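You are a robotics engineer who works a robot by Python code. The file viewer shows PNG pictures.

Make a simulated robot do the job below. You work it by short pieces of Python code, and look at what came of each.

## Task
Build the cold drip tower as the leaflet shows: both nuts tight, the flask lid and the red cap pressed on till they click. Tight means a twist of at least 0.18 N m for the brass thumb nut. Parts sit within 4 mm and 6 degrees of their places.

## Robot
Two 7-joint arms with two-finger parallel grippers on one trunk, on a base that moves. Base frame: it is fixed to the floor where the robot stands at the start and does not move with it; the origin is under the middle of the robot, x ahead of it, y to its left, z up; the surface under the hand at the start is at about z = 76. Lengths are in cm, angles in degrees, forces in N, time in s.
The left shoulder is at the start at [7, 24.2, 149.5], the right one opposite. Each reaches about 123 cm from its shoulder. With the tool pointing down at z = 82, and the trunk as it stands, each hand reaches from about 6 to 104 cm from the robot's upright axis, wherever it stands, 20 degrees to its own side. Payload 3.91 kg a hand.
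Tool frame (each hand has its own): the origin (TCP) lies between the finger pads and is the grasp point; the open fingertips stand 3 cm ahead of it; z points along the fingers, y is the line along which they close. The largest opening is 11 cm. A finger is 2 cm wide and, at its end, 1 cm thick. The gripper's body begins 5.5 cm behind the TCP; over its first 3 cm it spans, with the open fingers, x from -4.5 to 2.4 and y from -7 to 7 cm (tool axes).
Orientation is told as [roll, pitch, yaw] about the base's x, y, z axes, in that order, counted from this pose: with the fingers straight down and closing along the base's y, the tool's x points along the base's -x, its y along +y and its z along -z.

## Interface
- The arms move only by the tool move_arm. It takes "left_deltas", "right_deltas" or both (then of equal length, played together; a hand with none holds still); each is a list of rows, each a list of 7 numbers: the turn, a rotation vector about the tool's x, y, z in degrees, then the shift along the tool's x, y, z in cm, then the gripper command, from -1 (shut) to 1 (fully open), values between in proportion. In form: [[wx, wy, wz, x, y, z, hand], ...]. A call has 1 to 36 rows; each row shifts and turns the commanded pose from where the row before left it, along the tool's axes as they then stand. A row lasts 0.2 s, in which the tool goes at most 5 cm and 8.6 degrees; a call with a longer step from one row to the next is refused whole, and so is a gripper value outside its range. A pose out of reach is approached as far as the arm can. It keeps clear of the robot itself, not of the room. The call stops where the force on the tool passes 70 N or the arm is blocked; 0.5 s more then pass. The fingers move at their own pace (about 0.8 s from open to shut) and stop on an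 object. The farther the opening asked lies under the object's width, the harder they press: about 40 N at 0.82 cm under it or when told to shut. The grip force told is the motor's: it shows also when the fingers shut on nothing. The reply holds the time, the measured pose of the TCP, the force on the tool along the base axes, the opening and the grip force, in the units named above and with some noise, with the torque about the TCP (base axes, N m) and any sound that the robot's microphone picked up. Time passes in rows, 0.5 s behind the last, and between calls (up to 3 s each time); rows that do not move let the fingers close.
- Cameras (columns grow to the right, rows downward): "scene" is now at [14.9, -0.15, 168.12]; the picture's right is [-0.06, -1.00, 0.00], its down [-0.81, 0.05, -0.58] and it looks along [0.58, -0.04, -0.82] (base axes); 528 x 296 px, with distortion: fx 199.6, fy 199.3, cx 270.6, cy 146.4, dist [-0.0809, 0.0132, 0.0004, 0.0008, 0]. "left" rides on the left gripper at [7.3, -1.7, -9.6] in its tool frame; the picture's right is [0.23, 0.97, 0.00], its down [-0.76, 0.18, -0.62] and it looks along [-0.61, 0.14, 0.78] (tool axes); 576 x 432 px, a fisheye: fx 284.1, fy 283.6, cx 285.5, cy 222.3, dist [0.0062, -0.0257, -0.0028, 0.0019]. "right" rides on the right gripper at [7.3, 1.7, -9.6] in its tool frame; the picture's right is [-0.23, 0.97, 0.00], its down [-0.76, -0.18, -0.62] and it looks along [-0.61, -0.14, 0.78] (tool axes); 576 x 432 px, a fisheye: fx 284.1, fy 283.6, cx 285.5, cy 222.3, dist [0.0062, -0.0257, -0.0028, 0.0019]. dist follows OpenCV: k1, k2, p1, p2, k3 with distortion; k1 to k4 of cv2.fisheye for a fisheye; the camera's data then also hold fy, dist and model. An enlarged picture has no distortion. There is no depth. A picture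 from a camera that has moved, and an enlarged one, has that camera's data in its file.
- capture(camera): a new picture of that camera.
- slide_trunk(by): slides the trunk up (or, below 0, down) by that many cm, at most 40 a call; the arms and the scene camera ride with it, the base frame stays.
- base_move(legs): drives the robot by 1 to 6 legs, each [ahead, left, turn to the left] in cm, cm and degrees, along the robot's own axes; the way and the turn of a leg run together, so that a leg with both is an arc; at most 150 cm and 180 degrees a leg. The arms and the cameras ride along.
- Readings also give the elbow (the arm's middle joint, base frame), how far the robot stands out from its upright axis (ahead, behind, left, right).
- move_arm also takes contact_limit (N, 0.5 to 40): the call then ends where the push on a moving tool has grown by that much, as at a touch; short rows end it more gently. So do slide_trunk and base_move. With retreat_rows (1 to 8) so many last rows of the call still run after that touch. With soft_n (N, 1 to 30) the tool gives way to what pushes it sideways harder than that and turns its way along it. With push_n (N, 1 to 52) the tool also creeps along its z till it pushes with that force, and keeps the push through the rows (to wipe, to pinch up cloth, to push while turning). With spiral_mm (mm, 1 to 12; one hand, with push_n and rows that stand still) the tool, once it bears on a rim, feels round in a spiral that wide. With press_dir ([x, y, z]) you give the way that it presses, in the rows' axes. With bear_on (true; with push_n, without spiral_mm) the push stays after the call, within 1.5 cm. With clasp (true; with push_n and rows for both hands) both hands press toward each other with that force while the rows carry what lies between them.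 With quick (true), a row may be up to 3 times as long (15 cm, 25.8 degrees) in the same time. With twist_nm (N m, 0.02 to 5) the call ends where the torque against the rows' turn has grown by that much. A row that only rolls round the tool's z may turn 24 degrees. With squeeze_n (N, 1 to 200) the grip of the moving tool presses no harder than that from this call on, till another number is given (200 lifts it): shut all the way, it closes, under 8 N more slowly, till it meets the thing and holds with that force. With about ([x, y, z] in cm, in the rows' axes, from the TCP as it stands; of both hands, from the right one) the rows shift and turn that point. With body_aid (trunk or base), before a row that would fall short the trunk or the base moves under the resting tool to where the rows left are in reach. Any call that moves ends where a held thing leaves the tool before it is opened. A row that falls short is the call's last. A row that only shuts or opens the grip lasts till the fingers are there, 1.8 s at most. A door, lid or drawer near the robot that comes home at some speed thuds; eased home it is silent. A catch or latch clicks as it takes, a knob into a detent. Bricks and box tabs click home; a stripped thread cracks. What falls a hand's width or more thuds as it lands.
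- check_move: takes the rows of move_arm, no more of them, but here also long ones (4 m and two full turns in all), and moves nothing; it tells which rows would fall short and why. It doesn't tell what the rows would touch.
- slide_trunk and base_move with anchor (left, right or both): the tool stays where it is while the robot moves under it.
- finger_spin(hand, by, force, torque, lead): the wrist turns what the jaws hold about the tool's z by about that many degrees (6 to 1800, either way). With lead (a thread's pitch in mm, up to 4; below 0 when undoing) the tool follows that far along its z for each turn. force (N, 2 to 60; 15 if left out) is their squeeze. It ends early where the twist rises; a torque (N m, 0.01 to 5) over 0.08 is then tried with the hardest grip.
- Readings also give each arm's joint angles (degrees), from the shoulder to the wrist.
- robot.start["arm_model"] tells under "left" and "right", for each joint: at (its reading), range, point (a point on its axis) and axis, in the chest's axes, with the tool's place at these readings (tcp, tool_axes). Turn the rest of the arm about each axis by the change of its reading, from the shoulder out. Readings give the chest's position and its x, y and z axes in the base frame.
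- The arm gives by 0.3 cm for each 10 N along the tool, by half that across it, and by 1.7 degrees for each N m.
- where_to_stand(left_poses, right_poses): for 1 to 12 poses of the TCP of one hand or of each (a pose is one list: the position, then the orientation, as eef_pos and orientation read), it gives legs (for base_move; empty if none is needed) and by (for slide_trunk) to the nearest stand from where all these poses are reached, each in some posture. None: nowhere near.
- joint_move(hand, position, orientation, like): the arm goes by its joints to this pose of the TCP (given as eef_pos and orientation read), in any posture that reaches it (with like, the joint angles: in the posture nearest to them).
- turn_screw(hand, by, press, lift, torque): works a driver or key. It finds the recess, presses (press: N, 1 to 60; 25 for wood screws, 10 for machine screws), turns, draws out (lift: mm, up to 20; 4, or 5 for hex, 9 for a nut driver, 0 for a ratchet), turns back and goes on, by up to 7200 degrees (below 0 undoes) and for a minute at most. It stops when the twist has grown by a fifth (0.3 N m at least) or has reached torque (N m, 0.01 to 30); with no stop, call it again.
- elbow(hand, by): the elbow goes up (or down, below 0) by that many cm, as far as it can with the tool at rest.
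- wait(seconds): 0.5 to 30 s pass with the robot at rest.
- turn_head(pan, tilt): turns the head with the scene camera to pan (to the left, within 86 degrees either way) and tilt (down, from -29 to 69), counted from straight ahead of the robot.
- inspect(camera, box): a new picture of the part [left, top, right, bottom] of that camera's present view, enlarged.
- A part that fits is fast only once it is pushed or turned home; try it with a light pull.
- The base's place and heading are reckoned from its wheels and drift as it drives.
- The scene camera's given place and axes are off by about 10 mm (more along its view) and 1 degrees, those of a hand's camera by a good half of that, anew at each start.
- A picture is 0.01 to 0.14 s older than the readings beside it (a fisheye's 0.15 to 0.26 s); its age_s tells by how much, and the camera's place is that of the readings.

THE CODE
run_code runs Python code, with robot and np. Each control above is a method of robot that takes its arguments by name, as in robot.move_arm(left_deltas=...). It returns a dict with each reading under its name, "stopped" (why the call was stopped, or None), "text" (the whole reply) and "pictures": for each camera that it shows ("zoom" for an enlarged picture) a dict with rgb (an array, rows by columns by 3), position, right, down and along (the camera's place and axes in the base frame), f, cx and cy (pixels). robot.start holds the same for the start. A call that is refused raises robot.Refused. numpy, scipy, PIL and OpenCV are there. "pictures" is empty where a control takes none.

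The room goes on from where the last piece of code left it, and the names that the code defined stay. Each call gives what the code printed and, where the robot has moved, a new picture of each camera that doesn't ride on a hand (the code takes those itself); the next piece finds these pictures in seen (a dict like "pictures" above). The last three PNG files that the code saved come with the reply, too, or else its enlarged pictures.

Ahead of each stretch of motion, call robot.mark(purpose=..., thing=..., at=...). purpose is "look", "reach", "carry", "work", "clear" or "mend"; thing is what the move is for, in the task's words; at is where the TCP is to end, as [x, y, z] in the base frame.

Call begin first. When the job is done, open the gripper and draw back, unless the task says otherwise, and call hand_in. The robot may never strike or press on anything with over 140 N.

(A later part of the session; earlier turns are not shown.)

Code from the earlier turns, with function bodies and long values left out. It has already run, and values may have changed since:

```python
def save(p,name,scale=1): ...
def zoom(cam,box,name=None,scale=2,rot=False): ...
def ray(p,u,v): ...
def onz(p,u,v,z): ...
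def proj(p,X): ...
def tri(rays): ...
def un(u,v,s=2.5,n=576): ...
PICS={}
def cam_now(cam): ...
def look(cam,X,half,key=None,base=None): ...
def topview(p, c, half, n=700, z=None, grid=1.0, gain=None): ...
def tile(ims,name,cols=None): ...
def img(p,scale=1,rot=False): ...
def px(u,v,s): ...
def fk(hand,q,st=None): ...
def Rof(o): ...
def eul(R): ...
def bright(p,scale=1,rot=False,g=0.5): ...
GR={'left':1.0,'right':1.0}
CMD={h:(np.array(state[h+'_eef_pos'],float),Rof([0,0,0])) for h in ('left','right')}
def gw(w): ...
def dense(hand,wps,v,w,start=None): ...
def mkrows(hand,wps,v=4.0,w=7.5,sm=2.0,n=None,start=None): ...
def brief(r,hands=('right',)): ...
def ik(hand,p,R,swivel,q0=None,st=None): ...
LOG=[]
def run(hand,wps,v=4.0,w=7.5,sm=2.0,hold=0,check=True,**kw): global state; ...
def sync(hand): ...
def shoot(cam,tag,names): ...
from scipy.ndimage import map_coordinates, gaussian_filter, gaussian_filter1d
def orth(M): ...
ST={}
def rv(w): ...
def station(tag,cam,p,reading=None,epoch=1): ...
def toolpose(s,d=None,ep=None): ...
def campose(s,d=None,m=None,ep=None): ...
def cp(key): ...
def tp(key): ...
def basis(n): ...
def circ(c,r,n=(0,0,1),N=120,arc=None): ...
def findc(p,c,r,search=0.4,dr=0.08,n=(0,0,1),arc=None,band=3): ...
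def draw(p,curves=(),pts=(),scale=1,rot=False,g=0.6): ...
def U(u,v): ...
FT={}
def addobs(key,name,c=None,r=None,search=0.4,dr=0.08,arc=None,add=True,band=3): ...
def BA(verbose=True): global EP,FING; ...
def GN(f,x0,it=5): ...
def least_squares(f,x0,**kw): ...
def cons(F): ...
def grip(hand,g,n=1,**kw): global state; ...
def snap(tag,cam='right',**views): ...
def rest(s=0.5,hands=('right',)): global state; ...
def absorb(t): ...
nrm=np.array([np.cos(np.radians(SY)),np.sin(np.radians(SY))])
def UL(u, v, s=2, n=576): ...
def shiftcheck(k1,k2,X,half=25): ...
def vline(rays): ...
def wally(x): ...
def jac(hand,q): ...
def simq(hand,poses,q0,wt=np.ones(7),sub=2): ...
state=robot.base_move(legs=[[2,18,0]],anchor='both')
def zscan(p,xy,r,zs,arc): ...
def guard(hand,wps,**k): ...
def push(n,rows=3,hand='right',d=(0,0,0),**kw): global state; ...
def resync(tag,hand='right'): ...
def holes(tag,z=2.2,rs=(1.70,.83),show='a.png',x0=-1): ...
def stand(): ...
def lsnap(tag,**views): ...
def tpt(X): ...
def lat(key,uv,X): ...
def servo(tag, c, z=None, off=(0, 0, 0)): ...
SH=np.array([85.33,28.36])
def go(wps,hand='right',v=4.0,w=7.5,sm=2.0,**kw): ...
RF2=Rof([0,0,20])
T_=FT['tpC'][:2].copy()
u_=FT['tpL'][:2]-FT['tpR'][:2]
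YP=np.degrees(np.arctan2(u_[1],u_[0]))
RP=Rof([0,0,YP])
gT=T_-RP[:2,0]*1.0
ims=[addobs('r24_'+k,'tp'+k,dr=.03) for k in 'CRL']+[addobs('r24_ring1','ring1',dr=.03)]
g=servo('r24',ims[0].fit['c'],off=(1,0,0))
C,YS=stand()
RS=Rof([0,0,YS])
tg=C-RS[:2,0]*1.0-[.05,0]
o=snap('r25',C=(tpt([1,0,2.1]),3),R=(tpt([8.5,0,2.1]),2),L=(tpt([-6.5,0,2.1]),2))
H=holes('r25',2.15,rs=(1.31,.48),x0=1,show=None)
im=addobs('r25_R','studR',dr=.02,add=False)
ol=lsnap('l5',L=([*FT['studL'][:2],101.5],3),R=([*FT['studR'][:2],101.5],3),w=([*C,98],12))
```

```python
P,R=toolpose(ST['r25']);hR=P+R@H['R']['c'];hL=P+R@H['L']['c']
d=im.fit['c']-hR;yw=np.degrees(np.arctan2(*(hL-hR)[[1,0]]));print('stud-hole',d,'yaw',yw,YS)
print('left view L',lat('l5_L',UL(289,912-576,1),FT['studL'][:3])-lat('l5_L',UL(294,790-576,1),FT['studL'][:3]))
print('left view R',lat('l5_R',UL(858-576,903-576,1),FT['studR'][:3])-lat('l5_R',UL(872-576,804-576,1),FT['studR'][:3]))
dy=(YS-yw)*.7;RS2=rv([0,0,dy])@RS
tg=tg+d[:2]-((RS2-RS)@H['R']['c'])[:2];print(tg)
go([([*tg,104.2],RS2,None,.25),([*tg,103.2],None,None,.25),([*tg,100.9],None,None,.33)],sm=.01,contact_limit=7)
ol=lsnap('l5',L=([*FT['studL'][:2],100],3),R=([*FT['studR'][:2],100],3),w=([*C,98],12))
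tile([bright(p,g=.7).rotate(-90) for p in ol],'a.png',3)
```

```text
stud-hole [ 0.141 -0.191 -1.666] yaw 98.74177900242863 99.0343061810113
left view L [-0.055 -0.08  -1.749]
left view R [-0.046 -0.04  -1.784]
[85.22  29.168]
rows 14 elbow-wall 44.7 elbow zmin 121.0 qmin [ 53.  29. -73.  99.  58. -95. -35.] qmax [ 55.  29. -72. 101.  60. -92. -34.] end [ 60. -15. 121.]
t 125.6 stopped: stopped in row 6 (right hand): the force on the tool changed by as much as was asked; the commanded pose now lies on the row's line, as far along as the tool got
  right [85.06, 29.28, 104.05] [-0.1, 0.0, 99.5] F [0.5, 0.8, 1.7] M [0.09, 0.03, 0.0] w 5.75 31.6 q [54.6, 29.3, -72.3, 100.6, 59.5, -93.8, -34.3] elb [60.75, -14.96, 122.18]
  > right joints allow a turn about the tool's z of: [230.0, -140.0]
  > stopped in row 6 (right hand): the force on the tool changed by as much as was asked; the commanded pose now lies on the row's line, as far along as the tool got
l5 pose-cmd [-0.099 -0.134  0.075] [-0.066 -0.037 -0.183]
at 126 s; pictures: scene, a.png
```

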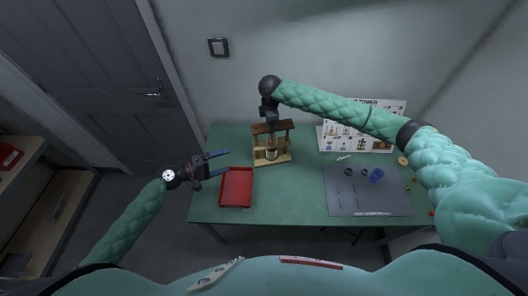

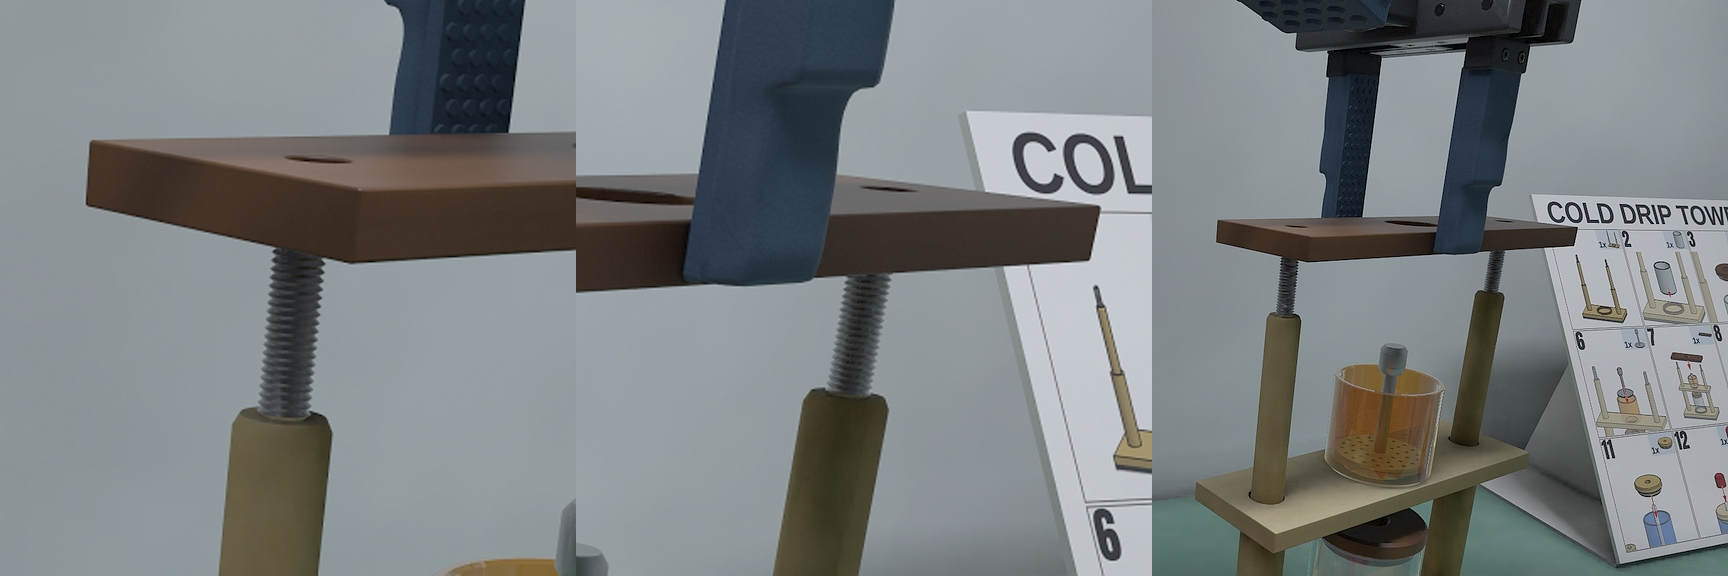

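```python
rest()
o=snap('r26',C=(tpt([1,0,2.1]),3),R=(tpt([8.5,0,2.1]),2),L=(tpt([-6.5,0,2.1]),2))
H=holes('r26',2.15,rs=(1.31,.48),x0=1,show=None)
im=addobs('r26_R','studR',dr=.02,add=False)
ol=lsnap('l5',L=([*FT['studL'][:2],100.5],2),R=([*FT['studR'][:2],100.5],2))
P,R=toolpose(ST['r26']);hR=P+R@H['R']['c'];hL=P+R@H['L']['c']
d=im.fit['c']-hR;yw=np.degrees(np.arctan2(*(hL-hR)[[1,0]]));print('stud-hole',d,'yaw',yw,YS)
def axis(xy,z0,z1): return np.c_[np.tile(xy,(150,1)),np.linspace(z0,z1,150)]
tile([draw(cp('l5_'+s),[axis(FT['stud'+s][:2],96,103),circ(FT['stud'+s][:3]+[0,0,1],.48)],scale=1.5,rot=-90) for s in 'LR'],'a.png')
tile([draw(tp('r26_R'),pts=[H['R']['pts'],im.fit['pts']],rot=True)],'b.png')
```

```text
t 126.1 stopped: None
  right [85.05, 29.28, 104.05] [-0.2, 0.0, 99.5] F [0.4, 0.7, 1.0] M [0.09, -0.03, 0.0] w 5.75 31.4 q [54.6, 29.3, -72.3, 100.6, 59.4, -93.7, -34.2] elb [60.75, -14.96, 122.18]
r26 pose-cmd [0.008 0.047 0.034] [-0.049 -0.083 -0.01 ]
C [1.139 0.006 2.15 ] 1.313 0.49 82
R [8.648 0.051 2.15 ] 0.475 0.35 117
L [-6.347 -0.034  2.15 ] 0.494 0.44 88
r26_R studR [ 86.598  20.892 100.957] 0.307 rms 0.42 44
l5 pose-cmd [-0.124 -0.129  0.086] [-0.062 -0.043 -0.182]
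stud-hole [ 0.147  0.105 -0.987] yaw 99.16525333826921 99.0343061810113
at 126 s; pictures: scene, a.png, b.png
```

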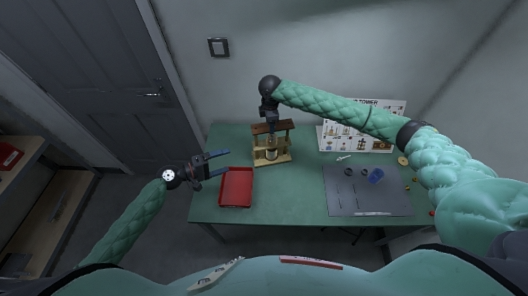

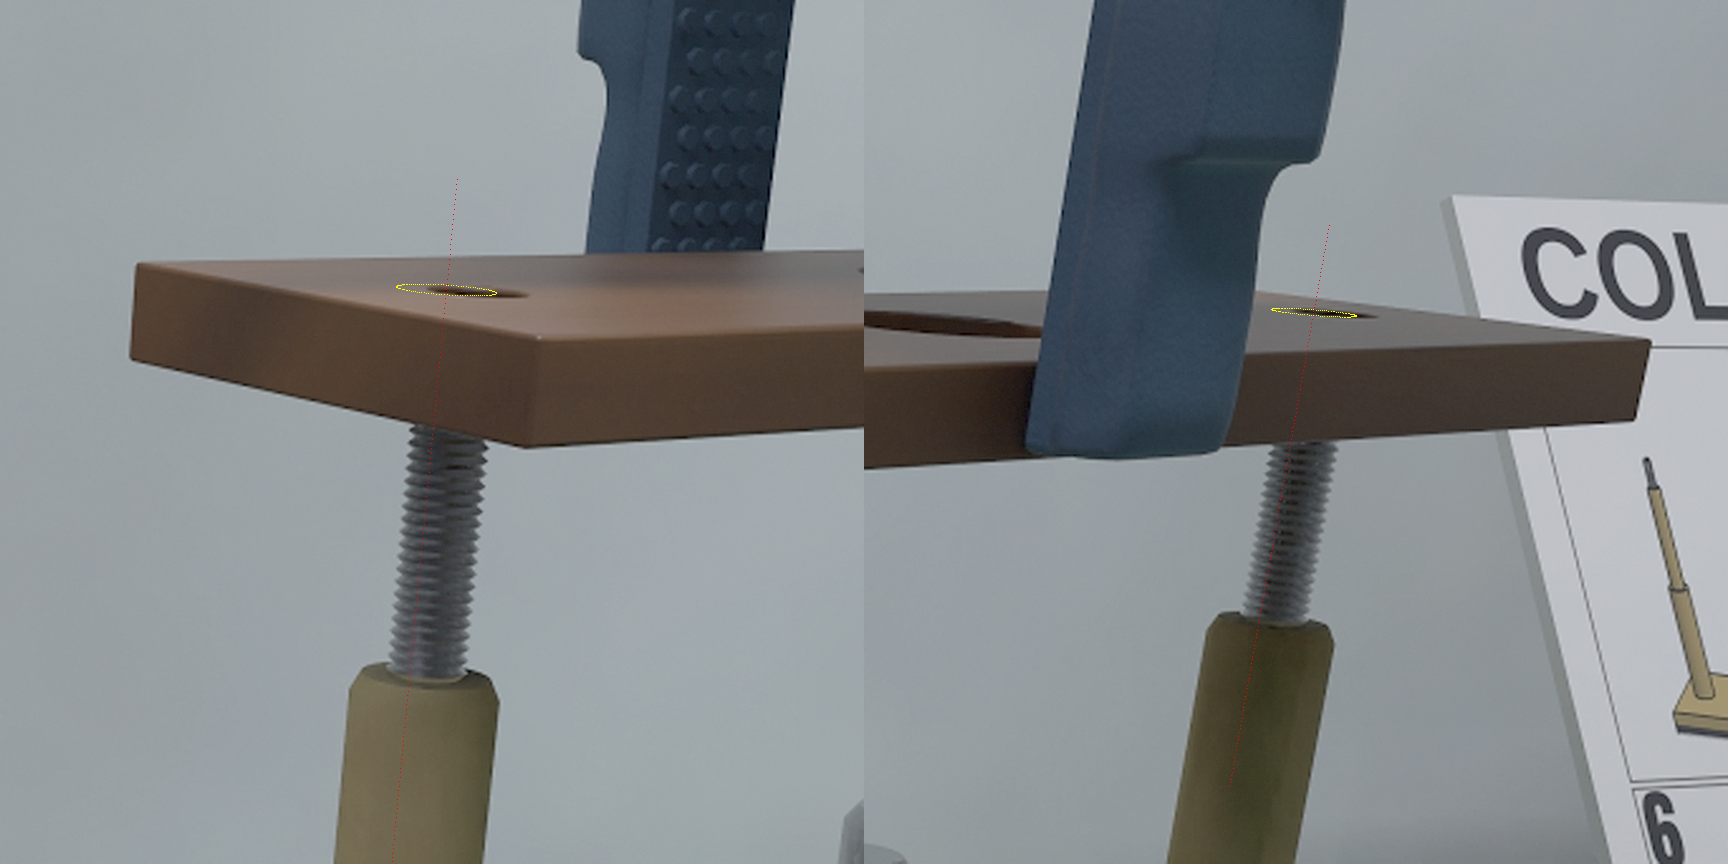

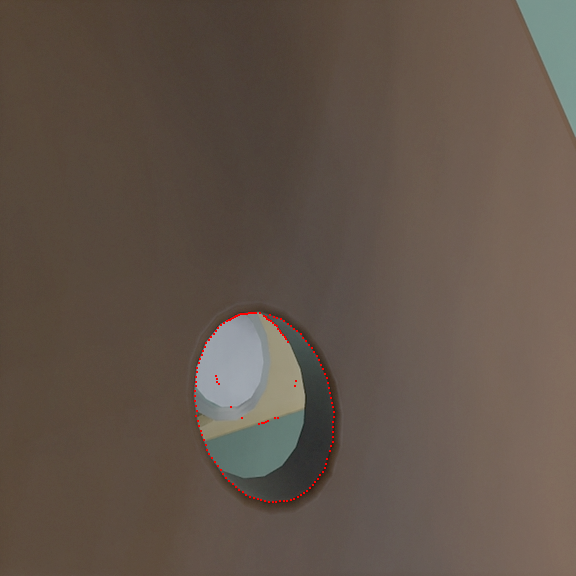

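```python
sR=onz(cp('r26_R'),*U(227,358),100.957);d=sR-hR;print(d)
CMD['right']=(np.r_[85.06,29.3,104.05],Rof([-.15,0,99.45]))
tg=CMD['right'][0][:2]+[d[0]*.5+.02,d[1]*.85];print(tg)
go([([*tg,104.08],Rof([-.1,0,99.3]),None,.08),([*tg,103.5],None,None,.15),([*tg,100.9],None,None,.33)],sm=.01,contact_limit=8)
ol=lsnap('l5',L=([*FT['studL'][:2],100],3),R=([*FT['studR'][:2],100],3),w=([*C,98],12))
tile([bright(p,g=.7).rotate(-90) for p in ol],'a.png',3)
```

```text
[-0.052  0.164 -0.987]
[85.054 29.44 ]
rows 14 elbow-wall 44.8 elbow zmin 120.9 qmin [ 53.  29. -73.  98.  58. -94. -35.] qmax [ 55.  29. -72. 100.  60. -92. -34.] end [ 60. -14. 121.]
t 129.7 stopped: stopped in row 14 (right hand): the force on the tool changed by as much as was asked; the commanded pose now lies on the row's line, as far along as the tool got
  right [85.12, 29.34, 101.38] [-0.1, 0.0, 99.5] F [0.6, -1.4, 1.5] M [0.01, 0.01, 0.06] w 5.75 31.8 q [53.2, 28.9, -73.1, 99.0, 57.9, -91.9, -34.9] elb [59.92, -14.42, 120.78]
  > right joints allow a turn about the tool's z of: [230.0, -140.0]
  > stopped in row 14 (right hand): the force on the tool changed by as much as was asked; the commanded pose now lies on the row's line, as far along as the tool got
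l5 pose-cmd [-0.124 -0.139  0.075] [-0.065 -0.04  -0.183]
at 130 s; pictures: scene, a.png
```

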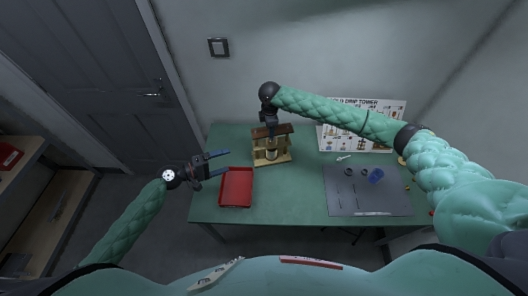

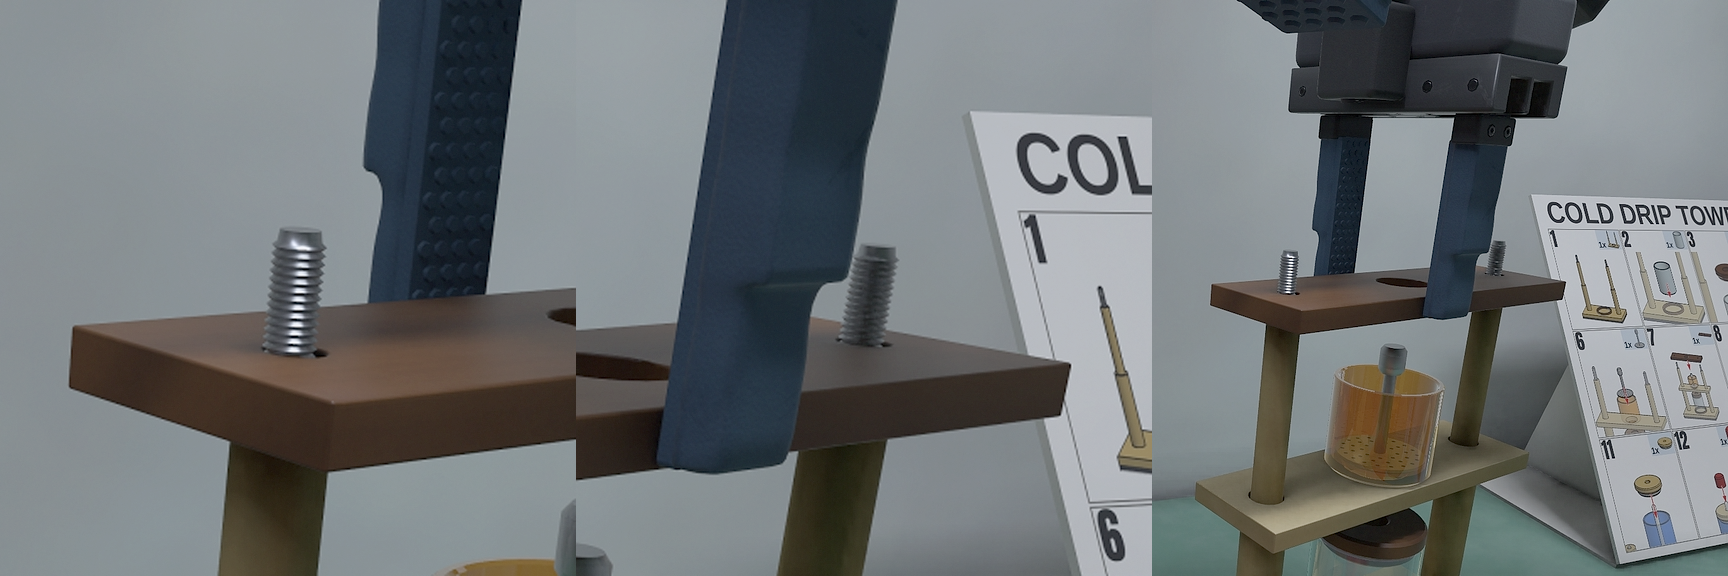

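```python
CMD['right']=(np.r_[85.1,29.42,101.36],Rof([-.1,0,99.35]))
robot.mark(purpose='clear',thing='dark top plate',at=[80,26,107])
grip('right',gw(7.6))
o=snap('r27',C=([*C,99.23],3),R=(FT['studR'][:3],2))
i1=addobs('r27_C','c',[*C,99.23],1.31,dr=.02,add=False);i2=addobs('r27_R','studR',dr=.02,add=False)
n1=tri([ray(cp('r0_nut1'),*U(279,969)),ray(cp('r20_nut1'),*U(1461,265))]);print('nut1',n1)
ims=[addobs(k,'nut1',n1[0],.42,search=.25,dr=.05) for k in ('r0_nut1','r20_nut1','r21_nut1')]+[addobs('r20_tlid','tlid',dr=.02,search=.2)]
n2=tri([ray(cp('r7_nut2'),*U(890,209)),ray(cp('r20_nut2'),*U(266,1075)),ray(cp('r0_wide'),*un(797,1069))]);print('nut2',n2)
tile(ims,'a.png')
tile([topview(cp('r20_nut1'),n1[0],2,n=600,grid=.5),bright(PICS['r20_nut2w'],1,True),bright(PICS['r8_nut2'],1,True)],'b.png')
```

```text
t 130.2 stopped: None
  right [85.18, 29.44, 101.25] [0.0, 0.1, 99.5] F [0.1, 0.3, -0.6] M [0.0, -0.02, -0.03] w 7.62 0.1 q [53.2, 28.8, -73.1, 98.9, 57.9, -92.0, -34.9] elb [59.94, -14.43, 120.68]
  > right joints allow a turn about the tool's z of: [230.0, -140.0]
r27 pose-cmd [ 0.008  0.09  -0.108] [-0.128  0.078  0.162]
r27_C c [85.29  28.333 99.23 ] 1.299 rms 0.44 78
r27_R studR [ 86.481  21.063 100.957] 0.3 rms 0.29 120
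nut1 (array([ 66.73 , -46.167,  77.775]), [0.011151651647997425, 0.011151651647987568])
r0_nut1 nut1 [ 66.728 -46.176  77.775] 0.427 rms 0.15 120
r20_nut1 nut1 [ 66.724 -46.161  77.775] 0.427 rms 0.17 120
r21_nut1 nut1 [ 66.72  -46.286  77.775] 0.424 rms 0.15 120
r20_tlid tlid [ 78.144 -44.286  77.571] 2.759 rms 0.19 114
nut2 (array([ 62.14 , -40.267,  77.895]), [0.04500721024340953, 0.06725874219857264, 0.04232148218131186])
at 130 s; pictures: scene, a.png, b.png
```

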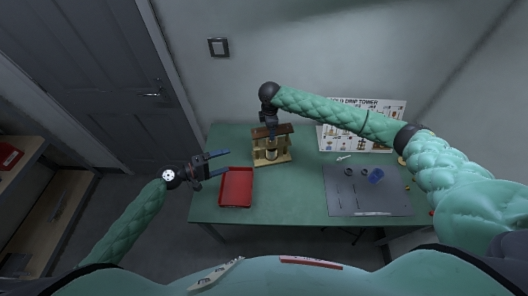

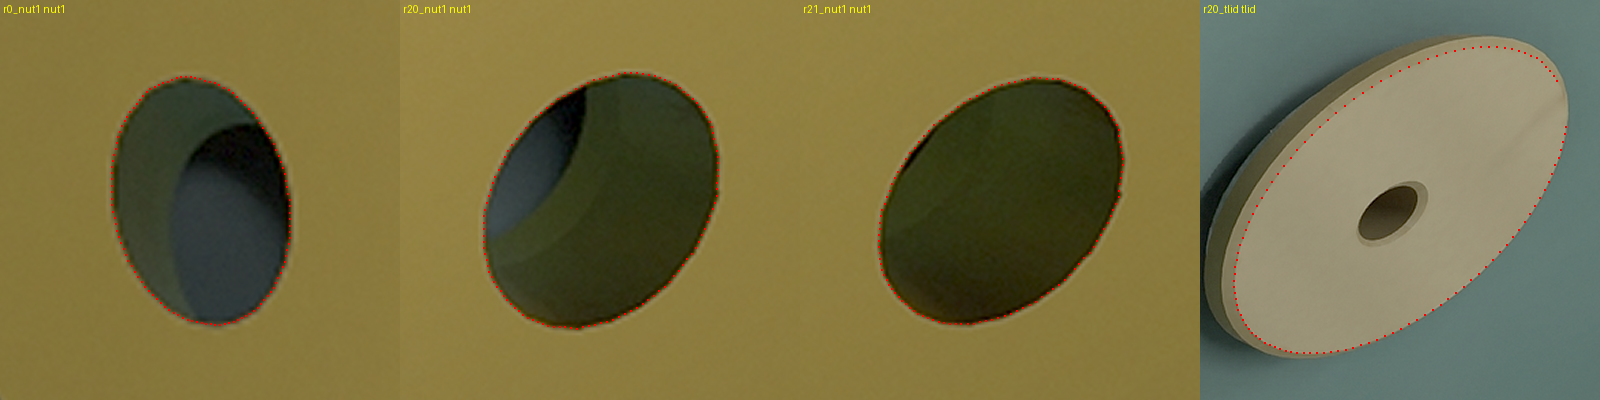

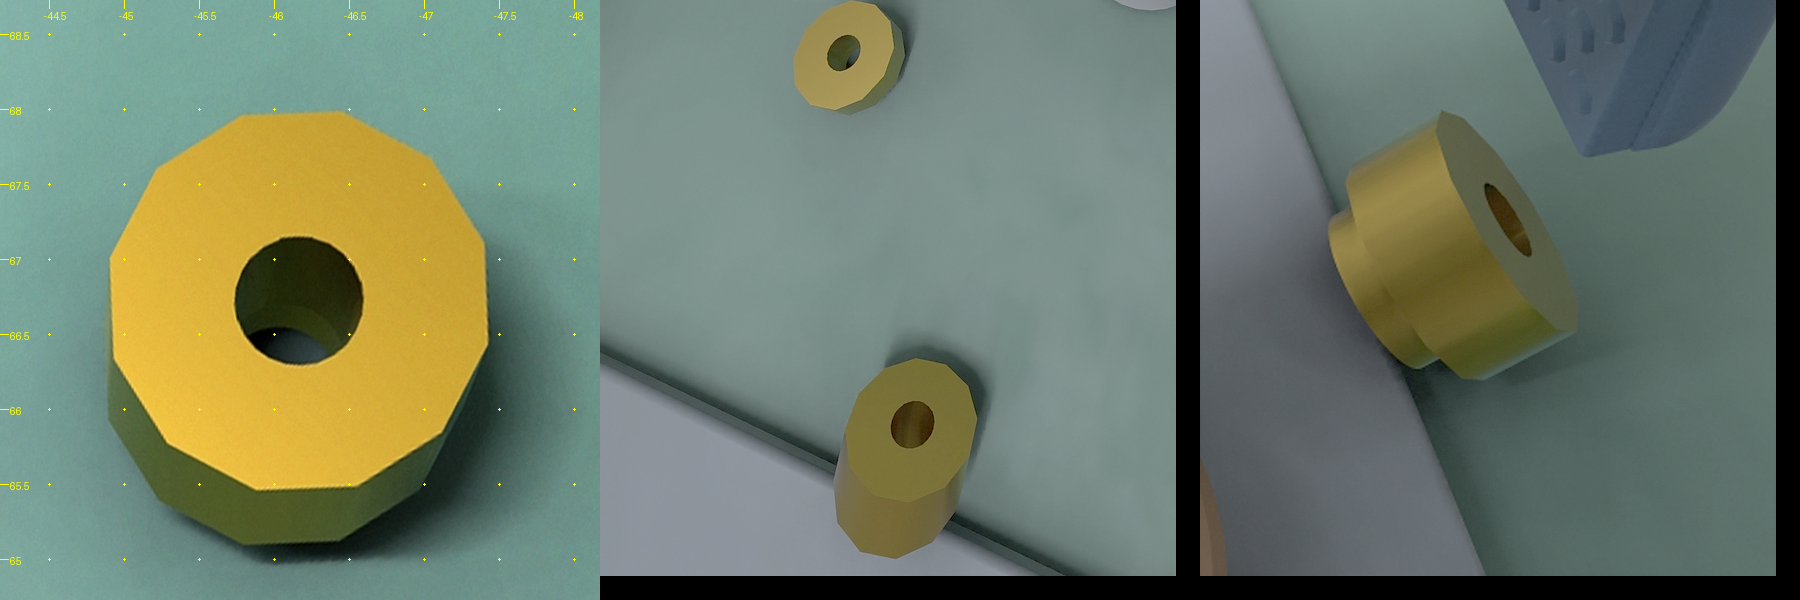

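```python
N1=np.array([66.73,-46.2]);RN=Rof([0,0,2.5])
CMD['right']=(np.r_[85.13,29.47,101.27],Rof([-.05,.05,99.5]))
robot.mark(purpose='reach',thing='brass thumb nut',at=[*map(float,N1),79.7])
go([([85.13,29.47,106],None,None,3),([80,20,107],[0,0,88],gw(7)),([73,-25,97],[0,0,25],gw(4.5)),([*(N1+[.5,2]),89],RN),([*N1,84],RN,None,2)],hold=2)
o=snap('r28',nut1=([*N1,77.5],2.5),nut2=([62.2,-40.2,77.3],2.5),tlid=(FT['tlid'][:3],4),tank=([67.6,-21.8,81],6))
ims=[addobs('r28_nut1','nut1',dr=.02)]
tile(ims+[bright(p,.8,True) for p in o[:3]],'a.png')
```

```text
rows 27 elbow-wall 12.4 elbow zmin 121.2 qmin [ 22.  29. -73.  79.  59. -96. -35.] qmax [ 55.  80. -58. 114.  83. -51.   3.] end [ 27. -43. 135.]
t 136.7 stopped: None
  right [66.46, -46.24, 84.03] [0.0, 0.2, 2.4] F [-1.1, 0.5, -0.7] M [0.0, -0.03, -0.02] w 4.5 0.0 q [20.1, 76.1, -57.9, 79.3, 81.6, -51.6, -1.0] elb [27.39, -43.28, 135.04]
  > right joints allow a turn about the tool's z of: [170.0, -170.0]
r28 pose-cmd [-0.288 -0.037  0.045] [-0.014  0.255 -0.087]
r28_nut1 nut1 [ 66.689 -46.214  77.775] 0.427 rms 0.20 120
at 137 s; pictures: scene, a.png
```

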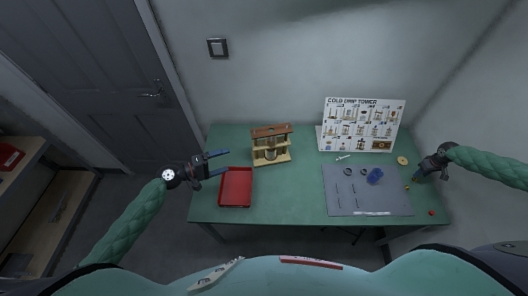

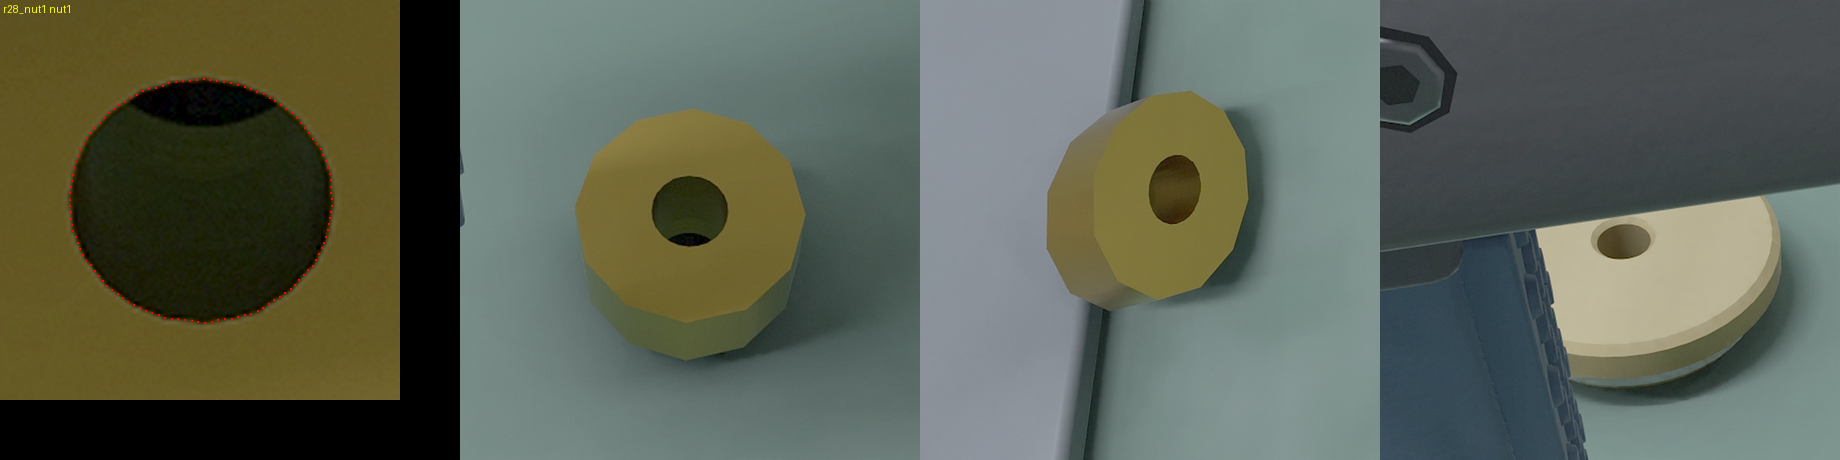

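```python
g=servo('r28',ims[0].fit['c']);g=N1+(g-N1)*.8;print(g)
go([([*g,79.72],RN,gw(3.6))],v=1.7,sm=1.5,hold=2)
assert abs(state['right_contact_force'][2])<3
o=snap('r29',nut1=([*N1,77.5],2.5),nut2=([62.2,-40.2,77.3],2.5))
def intool(key,c,r,search=.3,dr=.02,arc=None):
    # fit a circle of known radius in the tool frame; its depth follows from its size
    p=tp(key);f=findc(p,c,r,search=search,dr=dr,arc=arc);f['c3']=p['position']+(f['c']-p['position'])*r/f['r']
    print(key,'at z',f['c'],round(f['r'],3),'by size',f['c3'],round(f['rms'],2),f['n']);return f
f=intool('r29_nut1',[0,0,ST['r29']['P'][2]-77.775],.427)
assert abs(f['c'][0])<.15
grip('right',-1,squeeze_n=25)
SL=FT['studL'][:2].copy();SR=FT['studR'][:2].copy();RN2=Rof([0,0,100])
robot.mark(purpose='carry',thing='brass thumb nut',at=[*map(float,SL),104])
go([([*g,85],None,None,3),([70,-32,97],[0,0,15]),([79,20,110],[0,0,88]),([*SL,109.5],RN2,None,3),([*SL,105.3],RN2,None,1.3)],hold=2)
o=snap('r30',n=(tpt([0,0,3]),2.5))
f=intool('r30_n',[0,0,1.95],.427)
ol=lsnap('l5',L=([*SL,101],2))
tile([draw(cp('r30_n'),[circ([*SL,99.23],.48),circ([*SL,100.96],.3),axis(SL,99.23,104)],pts=[f['pts']],scale=1.5,rot=True),draw(cp('l5_L'),[axis(SL,96,104)],scale=1.5,rot=-90)],'a.png')
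```

```text
[ 66.928 -46.182]
rows 5 elbow-wall 13.1 elbow zmin 131.3 qmin [ 20.  72. -59.  74.  81. -52.  -3.] qmax [ 20.  76. -58.  79.  81. -51.  -1.] end [ 28. -43. 131.]
t 138.2 stopped: None
  right [66.67, -46.05, 79.68] [0.1, -0.1, 2.4] F [0.4, -0.1, -0.1] M [-0.01, 0.0, 0.02] w 3.66 0.0 q [21.3, 72.6, -60.6, 74.6, 81.7, -49.2, -2.7] elb [28.62, -42.25, 132.05]
  > right joints allow a turn about the tool's z of: [170.0, -170.0]
r29 pose-cmd [-0.242  0.126 -0.038] [ 0.09  -0.03  -0.063]
r29_nut1 at z [-0.003 -0.187  1.907] 0.423 by size [-0.063 -0.205  2.003] 0.18 120
t 139.3 stopped: None
  right [66.66, -46.07, 79.66] [-0.1, 0.1, 2.5] F [0.1, -0.5, 0.7] M [-0.03, -0.01, 0.02] w 2.43 23.3 q [21.4, 72.6, -60.7, 74.7, 81.1, -49.4, -2.3] elb [28.69, -42.0, 131.95]
  > right joints allow a turn about the tool's z of: [170.0, -170.0]
rows 31 elbow-wall 11.8 elbow zmin 121.0 qmin [  22.   23.  -73.   75.   59. -100.  -31.] qmax [ 57.  81. -58. 117.  82. -50.   6.] end [ 62. -10. 121.]
t 146.6 stopped: None
  right [84.21, 35.75, 105.33] [-0.1, -0.1, 99.5] F [-0.4, -1.0, -0.6] M [-0.03, 0.01, 0.05] w 2.43 23.2 q [54.9, 23.6, -72.2, 99.4, 58.5, -96.2, -30.9] elb [62.14, -9.66, 121.05]
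  > right joints allow a turn about the tool's z of: [220.0, -150.0]
r30 pose-cmd [ 0.1   -0.052  0.029] [ 0.124 -0.07  -0.462]
r30_n at z [-0.01   0.024  1.95 ] 0.424 by size [-0.067  0.009  2.041] 0.18 120
l5 pose-cmd [-0.184 -0.094  0.126] [-0.045 -0.087 -0.184]
at 147 s; pictures: scene, a.png
```

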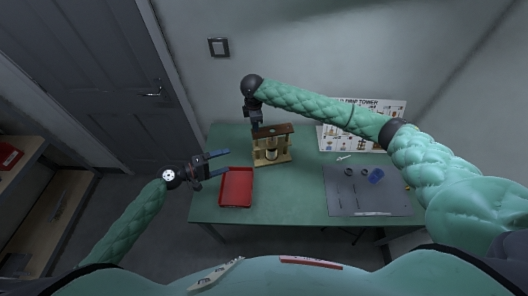

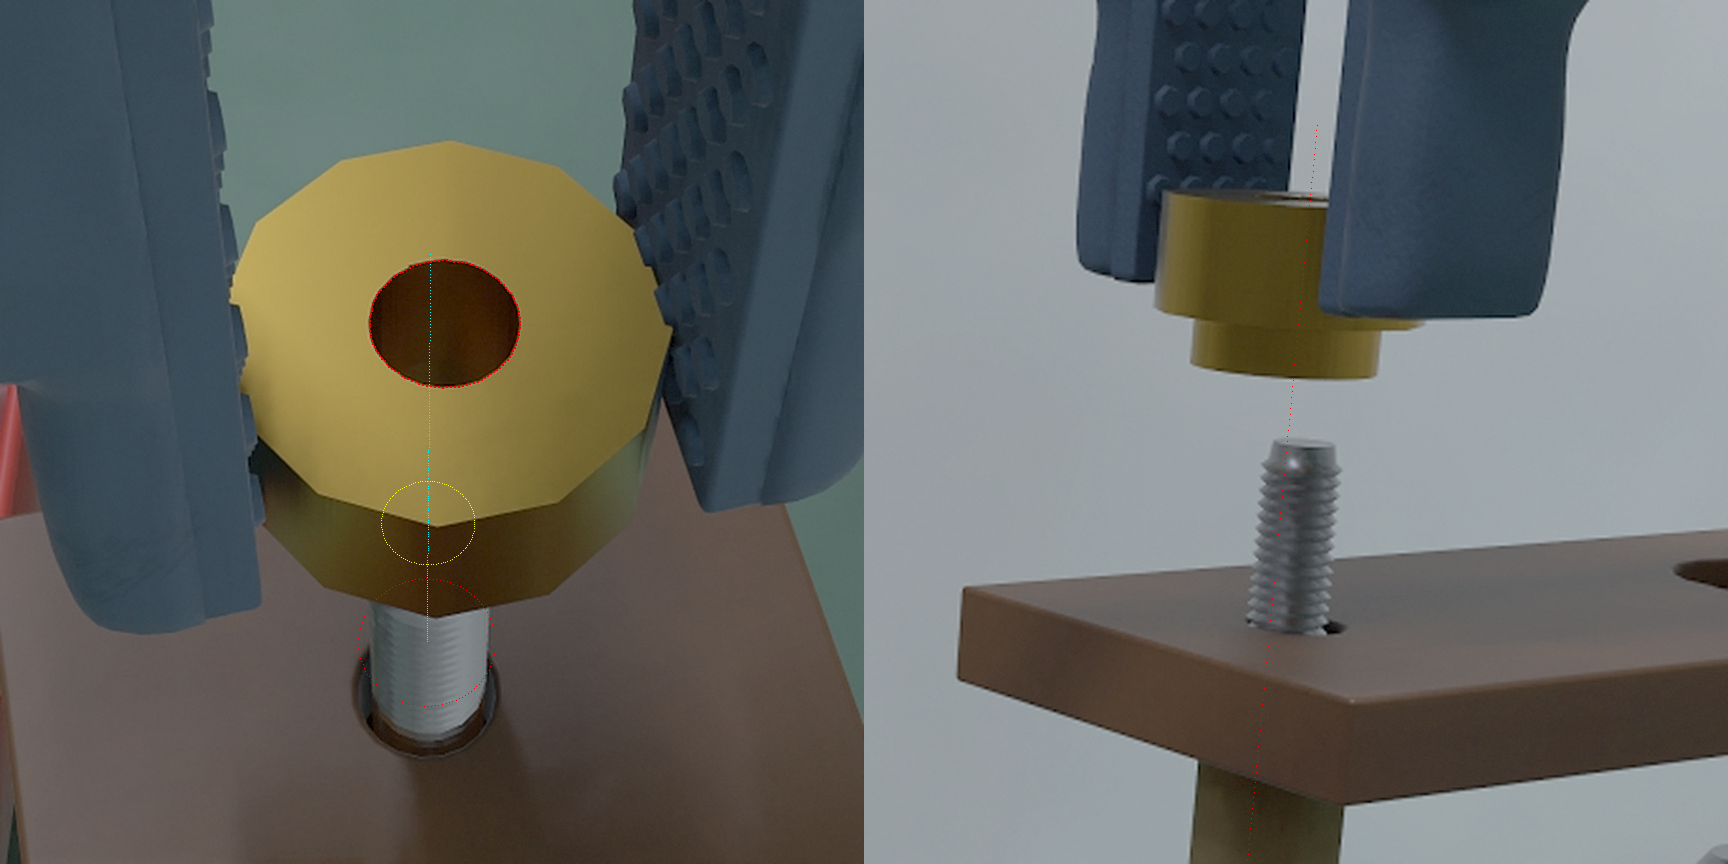

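```python
def sil(key,xy,z0,z1,r,search=.5,n=12):
    # sideways place of an upright cylinder from its two outlines
    p=cp(key);v=np.array(xy)-p['position'][:2];v/=np.linalg.norm(v);e=np.array([-v[1],v[0]]);s=np.arange(-r-search-.1,r+search+.1,.005)
    I=gaussian_filter(np.sqrt(p['rgb'].astype(float)),(.7,.7,0));V=[]
    for z in np.linspace(z0,z1,n):
        uv=proj(p,np.c_[np.array(xy)+s[:,None]*e,np.full(len(s),z)]);V.append([map_coordinates(I[...,i],[uv[:,1],uv[:,0]],order=1) for i in range(3)])
    g=np.sqrt(np.linalg.norm(gaussian_filter1d(np.mean(V,0),3,axis=1,order=1),axis=0))
    best=max((np.interp(c-rr,s,g)+np.interp(c+rr,s,g),c,rr) for c in np.arange(-search,search,.005) for rr in np.arange(r-.06,r+.06,.005))
    return best[1],best[2],e
def nutline(S,zc):
    a=sil('l5_L',S,zc+.12,zc+.38,.88);b=sil('l5_L',S,96.9,97.4,.74);print('collar',a[:2],'post',b[:2],'nut left of stud by %.3f'%(a[0]-b[0]),a[2]);return a[0]-b[0],a[2]
nutline(SL,101.7)
tg=SL+[-.06,-.16]
go([([*tg,104.72],)],v=.25,sm=.01,hold=2)
o=snap('r31',n=(tpt([0,0,3]),2.5))
ol=lsnap('l5',L=([*SL,100.5],2));nutline(SL,101.1)
tile([draw(tp('r31_n'),[axis([0,0],1,5.5),circ([0,0,5.5],.4)],scale=1.5,rot=True),draw(cp('l5_L'),[axis(SL,96,104)],scale=1.5,rot=-90)],'a.png')
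```

```text
collar (np.float64(0.10500000000000054), np.float64(0.9000000000000001)) post (np.float64(-0.1649999999999997), np.float64(0.75)) nut left of stud by 0.270 [0.56  0.828]
rows 3 elbow-wall 49.8 elbow zmin 121.0 qmin [ 55.  23. -72.  99.  59. -97. -32.] qmax [ 55.  24. -72.  99.  59. -96. -31.] end [ 62. -10. 121.]
t 147.7 stopped: None
  right [84.25, 35.53, 104.74] [-0.1, -0.1, 99.5] F [-0.4, -0.1, -1.8] M [0.0, 0.01, -0.01] w 2.43 23.6 q [54.6, 23.7, -72.4, 99.3, 58.2, -95.8, -31.1] elb [61.97, -9.68, 120.9]
  > right joints allow a turn about the tool's z of: [220.0, -150.0]
r31 pose-cmd [ 0.119 -0.023 -0.026] [ 0.088 -0.051 -0.441]
l5 pose-cmd [-0.184 -0.104  0.136] [-0.044 -0.09  -0.183]
collar (np.float64(-0.2599999999999998), np.float64(0.8950000000000001)) post (np.float64(-0.1649999999999997), np.float64(0.75)) nut left of stud by -0.095 [0.56  0.829]
at 148 s; pictures: scene, a.png
```

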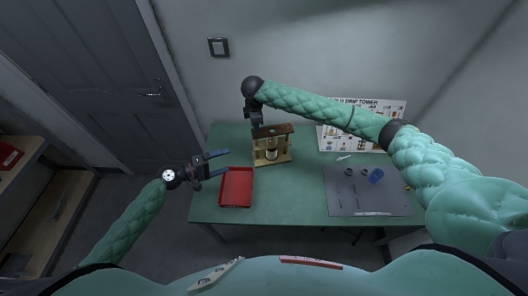

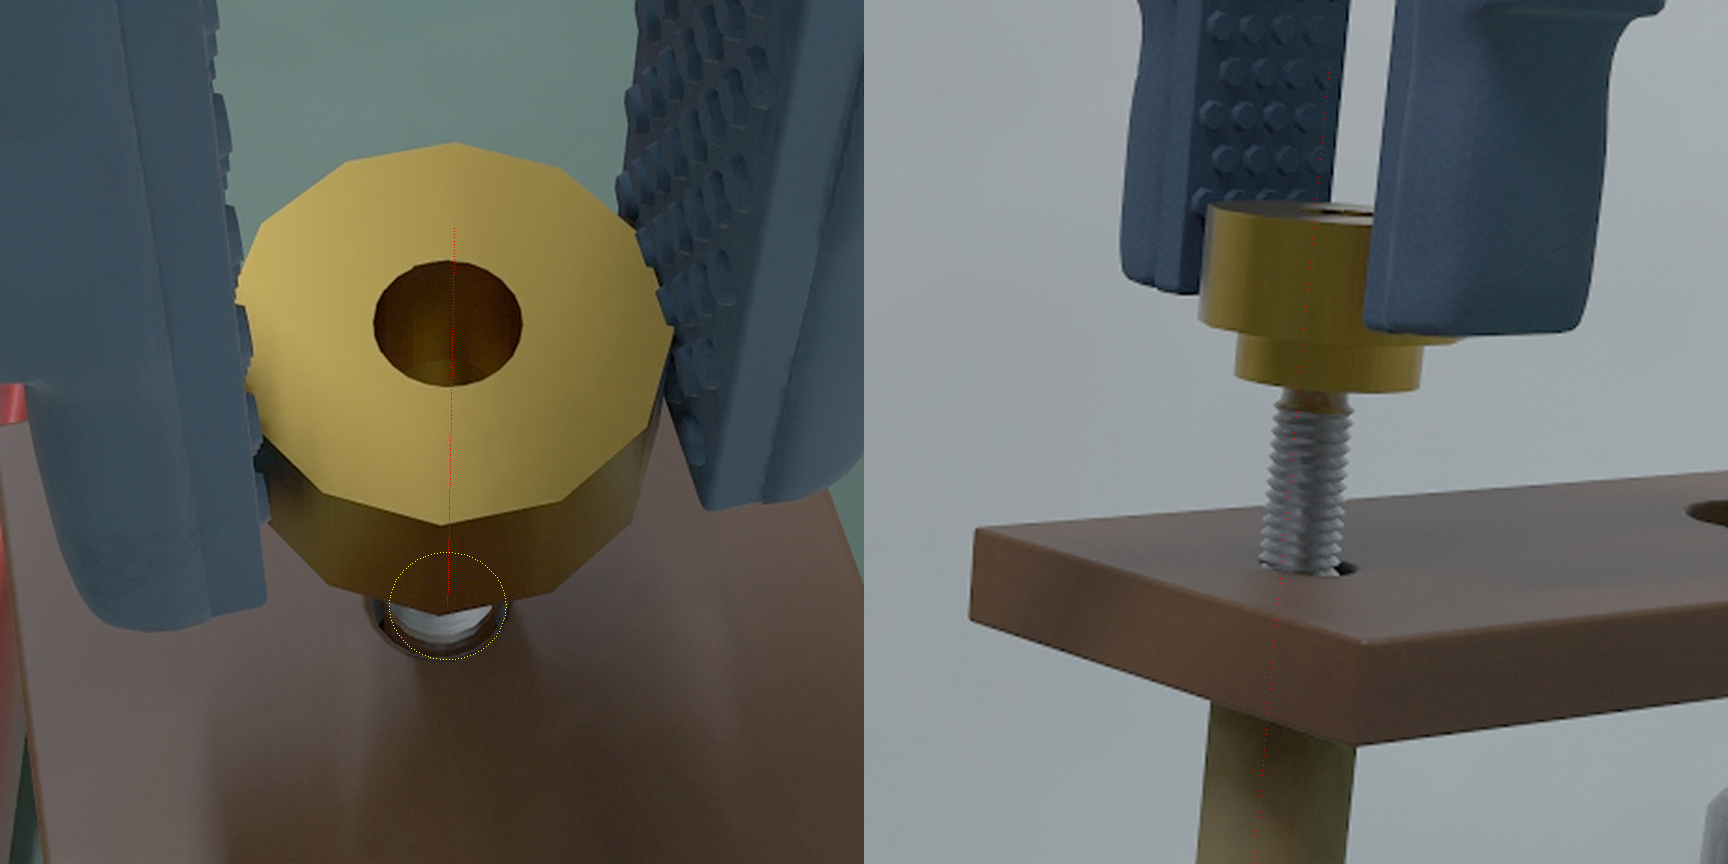

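```python
robot.mark(purpose='work',thing='brass thumb nut',at=[*map(float,SL),102.9])
go([([*(tg+[-.03,.03]),104.4],),([*(tg+[-.03,.03]),102.9],)],v=.15,sm=.01,contact_limit=6)
rest()
ol=lsnap('l5',L=([*SL,100.5],2));nutline(SL,state['right_eef_pos'][2]-3.6)
o=snap('r31',n=(tpt([0,0,3]),2.5))
tile([draw(tp('r31_n'),[axis([0,0],1,5.5)],scale=1.5,rot=True),draw(cp('l5_L'),[axis(SL,96,104)],scale=1.5,rot=-90)],'a.png')
```

```text
rows 13 elbow-wall 49.9 elbow zmin 120.3 qmin [ 54.  23. -73.  98.  58. -96. -32.] qmax [ 55.  24. -73.  99.  59. -95. -32.] end [ 61. -10. 120.]
t 151.0 stopped: stopped in row 13 (right hand): the force on the tool changed by as much as was asked; the commanded pose now lies on the row's line, as far along as the tool got
  right [84.07, 35.63, 103.23] [-0.1, -0.1, 99.5] F [-0.6, 1.7, -0.6] M [0.03, 0.01, 0.0] w 2.43 22.8 q [53.9, 23.5, -72.9, 98.4, 57.4, -94.8, -31.5] elb [61.83, -9.63, 120.03]
  > right joints allow a turn about the tool's z of: [220.0, -150.0]
  > stopped in row 13 (right hand): the force on the tool changed by as much as was asked; the commanded pose now lies on the row's line, as far along as the tool got
t 151.5 stopped: None
  right [84.07, 35.63, 103.23] [-0.1, -0.1, 99.5] F [-0.1, 0.2, -1.3] M [0.0, 0.01, -0.01] w 2.43 22.9 q [53.9, 23.5, -72.9, 98.4, 57.4, -94.8, -31.5] elb [61.83, -9.63, 120.03]
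l5 pose-cmd [-0.184 -0.104  0.136] [-0.042 -0.088 -0.182]
collar (np.float64(-0.1699999999999997), np.float64(0.9000000000000001)) post (np.float64(-0.1699999999999997), np.float64(0.75)) nut left of stud by 0.000 [0.56  0.829]
r31 pose-cmd [0.02  0.047 0.018] [0.008 0.062 0.111]
at 151 s; pictures: scene, a.png
```

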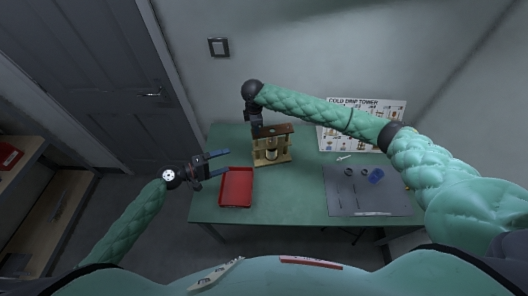

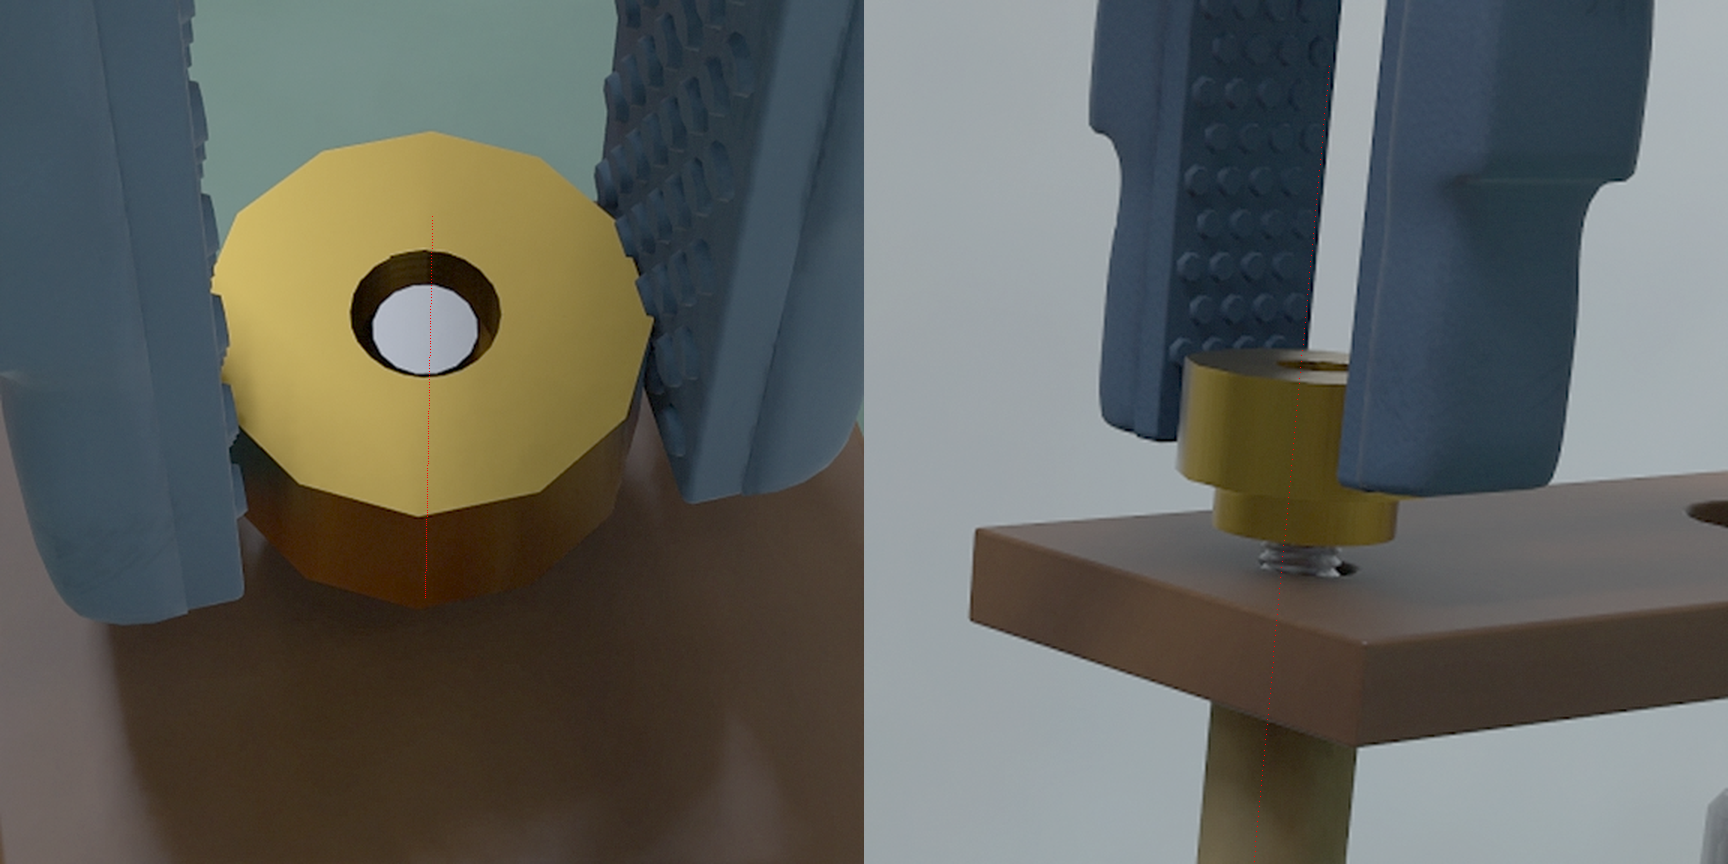

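```python
def turn(deg,step=20,hand='right',dz=0,**kw):
    global state
    n=int(np.ceil(abs(deg)/step))
    r=robot.move_arm(**{hand+'_deltas':[[0,0,deg/n,0,0,dz/n,GR[hand]]]*n},**kw);state=r;LOG.append(r['text']);sync(hand);brief(r,(hand,));return r
def nutgap(S,key='l5_L'):
    p=cp(key);b=sil(key,S,96.9,97.4,.74);xy=S+b[0]*b[2];a=np.degrees(np.arctan2(*(p['position'][:2]-S)[::-1]))
    print('collar edges',zscan(p,xy,.9,np.arange(98.9,100.4,.005),(a-70,a-35)))
nutgap(SL)
turn(200,push_n=4,twist_nm=.12)
ol=lsnap('l5',L=([*SL,100.5],2));nutgap(SL)
tile([draw(cp('l5_L'),[axis(SL,96,104)],scale=1.5,rot=-90)],'a.png')
```

```text
collar edges [(99.56, 0.43), (99.97, 0.3)]
t 154.5 stopped: None
  right [84.02, 35.88, 103.3] [0.0, 0.4, -100.2] F [1.4, 8.0, 2.9] M [0.27, -0.01, 0.04] w 2.43 23.6 q [27.7, 5.0, -35.7, 98.3, 22.3, -116.5, 141.4] elb [47.96, 5.99, 102.98]
  > right joints allow a turn about the tool's z of: [20.0, -350.0]
l5 pose-cmd [-0.154 -0.124  0.126] [-0.045 -0.089 -0.182]
collar edges [(98.92, 0.08), (99.51, 0.39), (99.92, 0.24)]
at 154 s; pictures: scene, a.png
```

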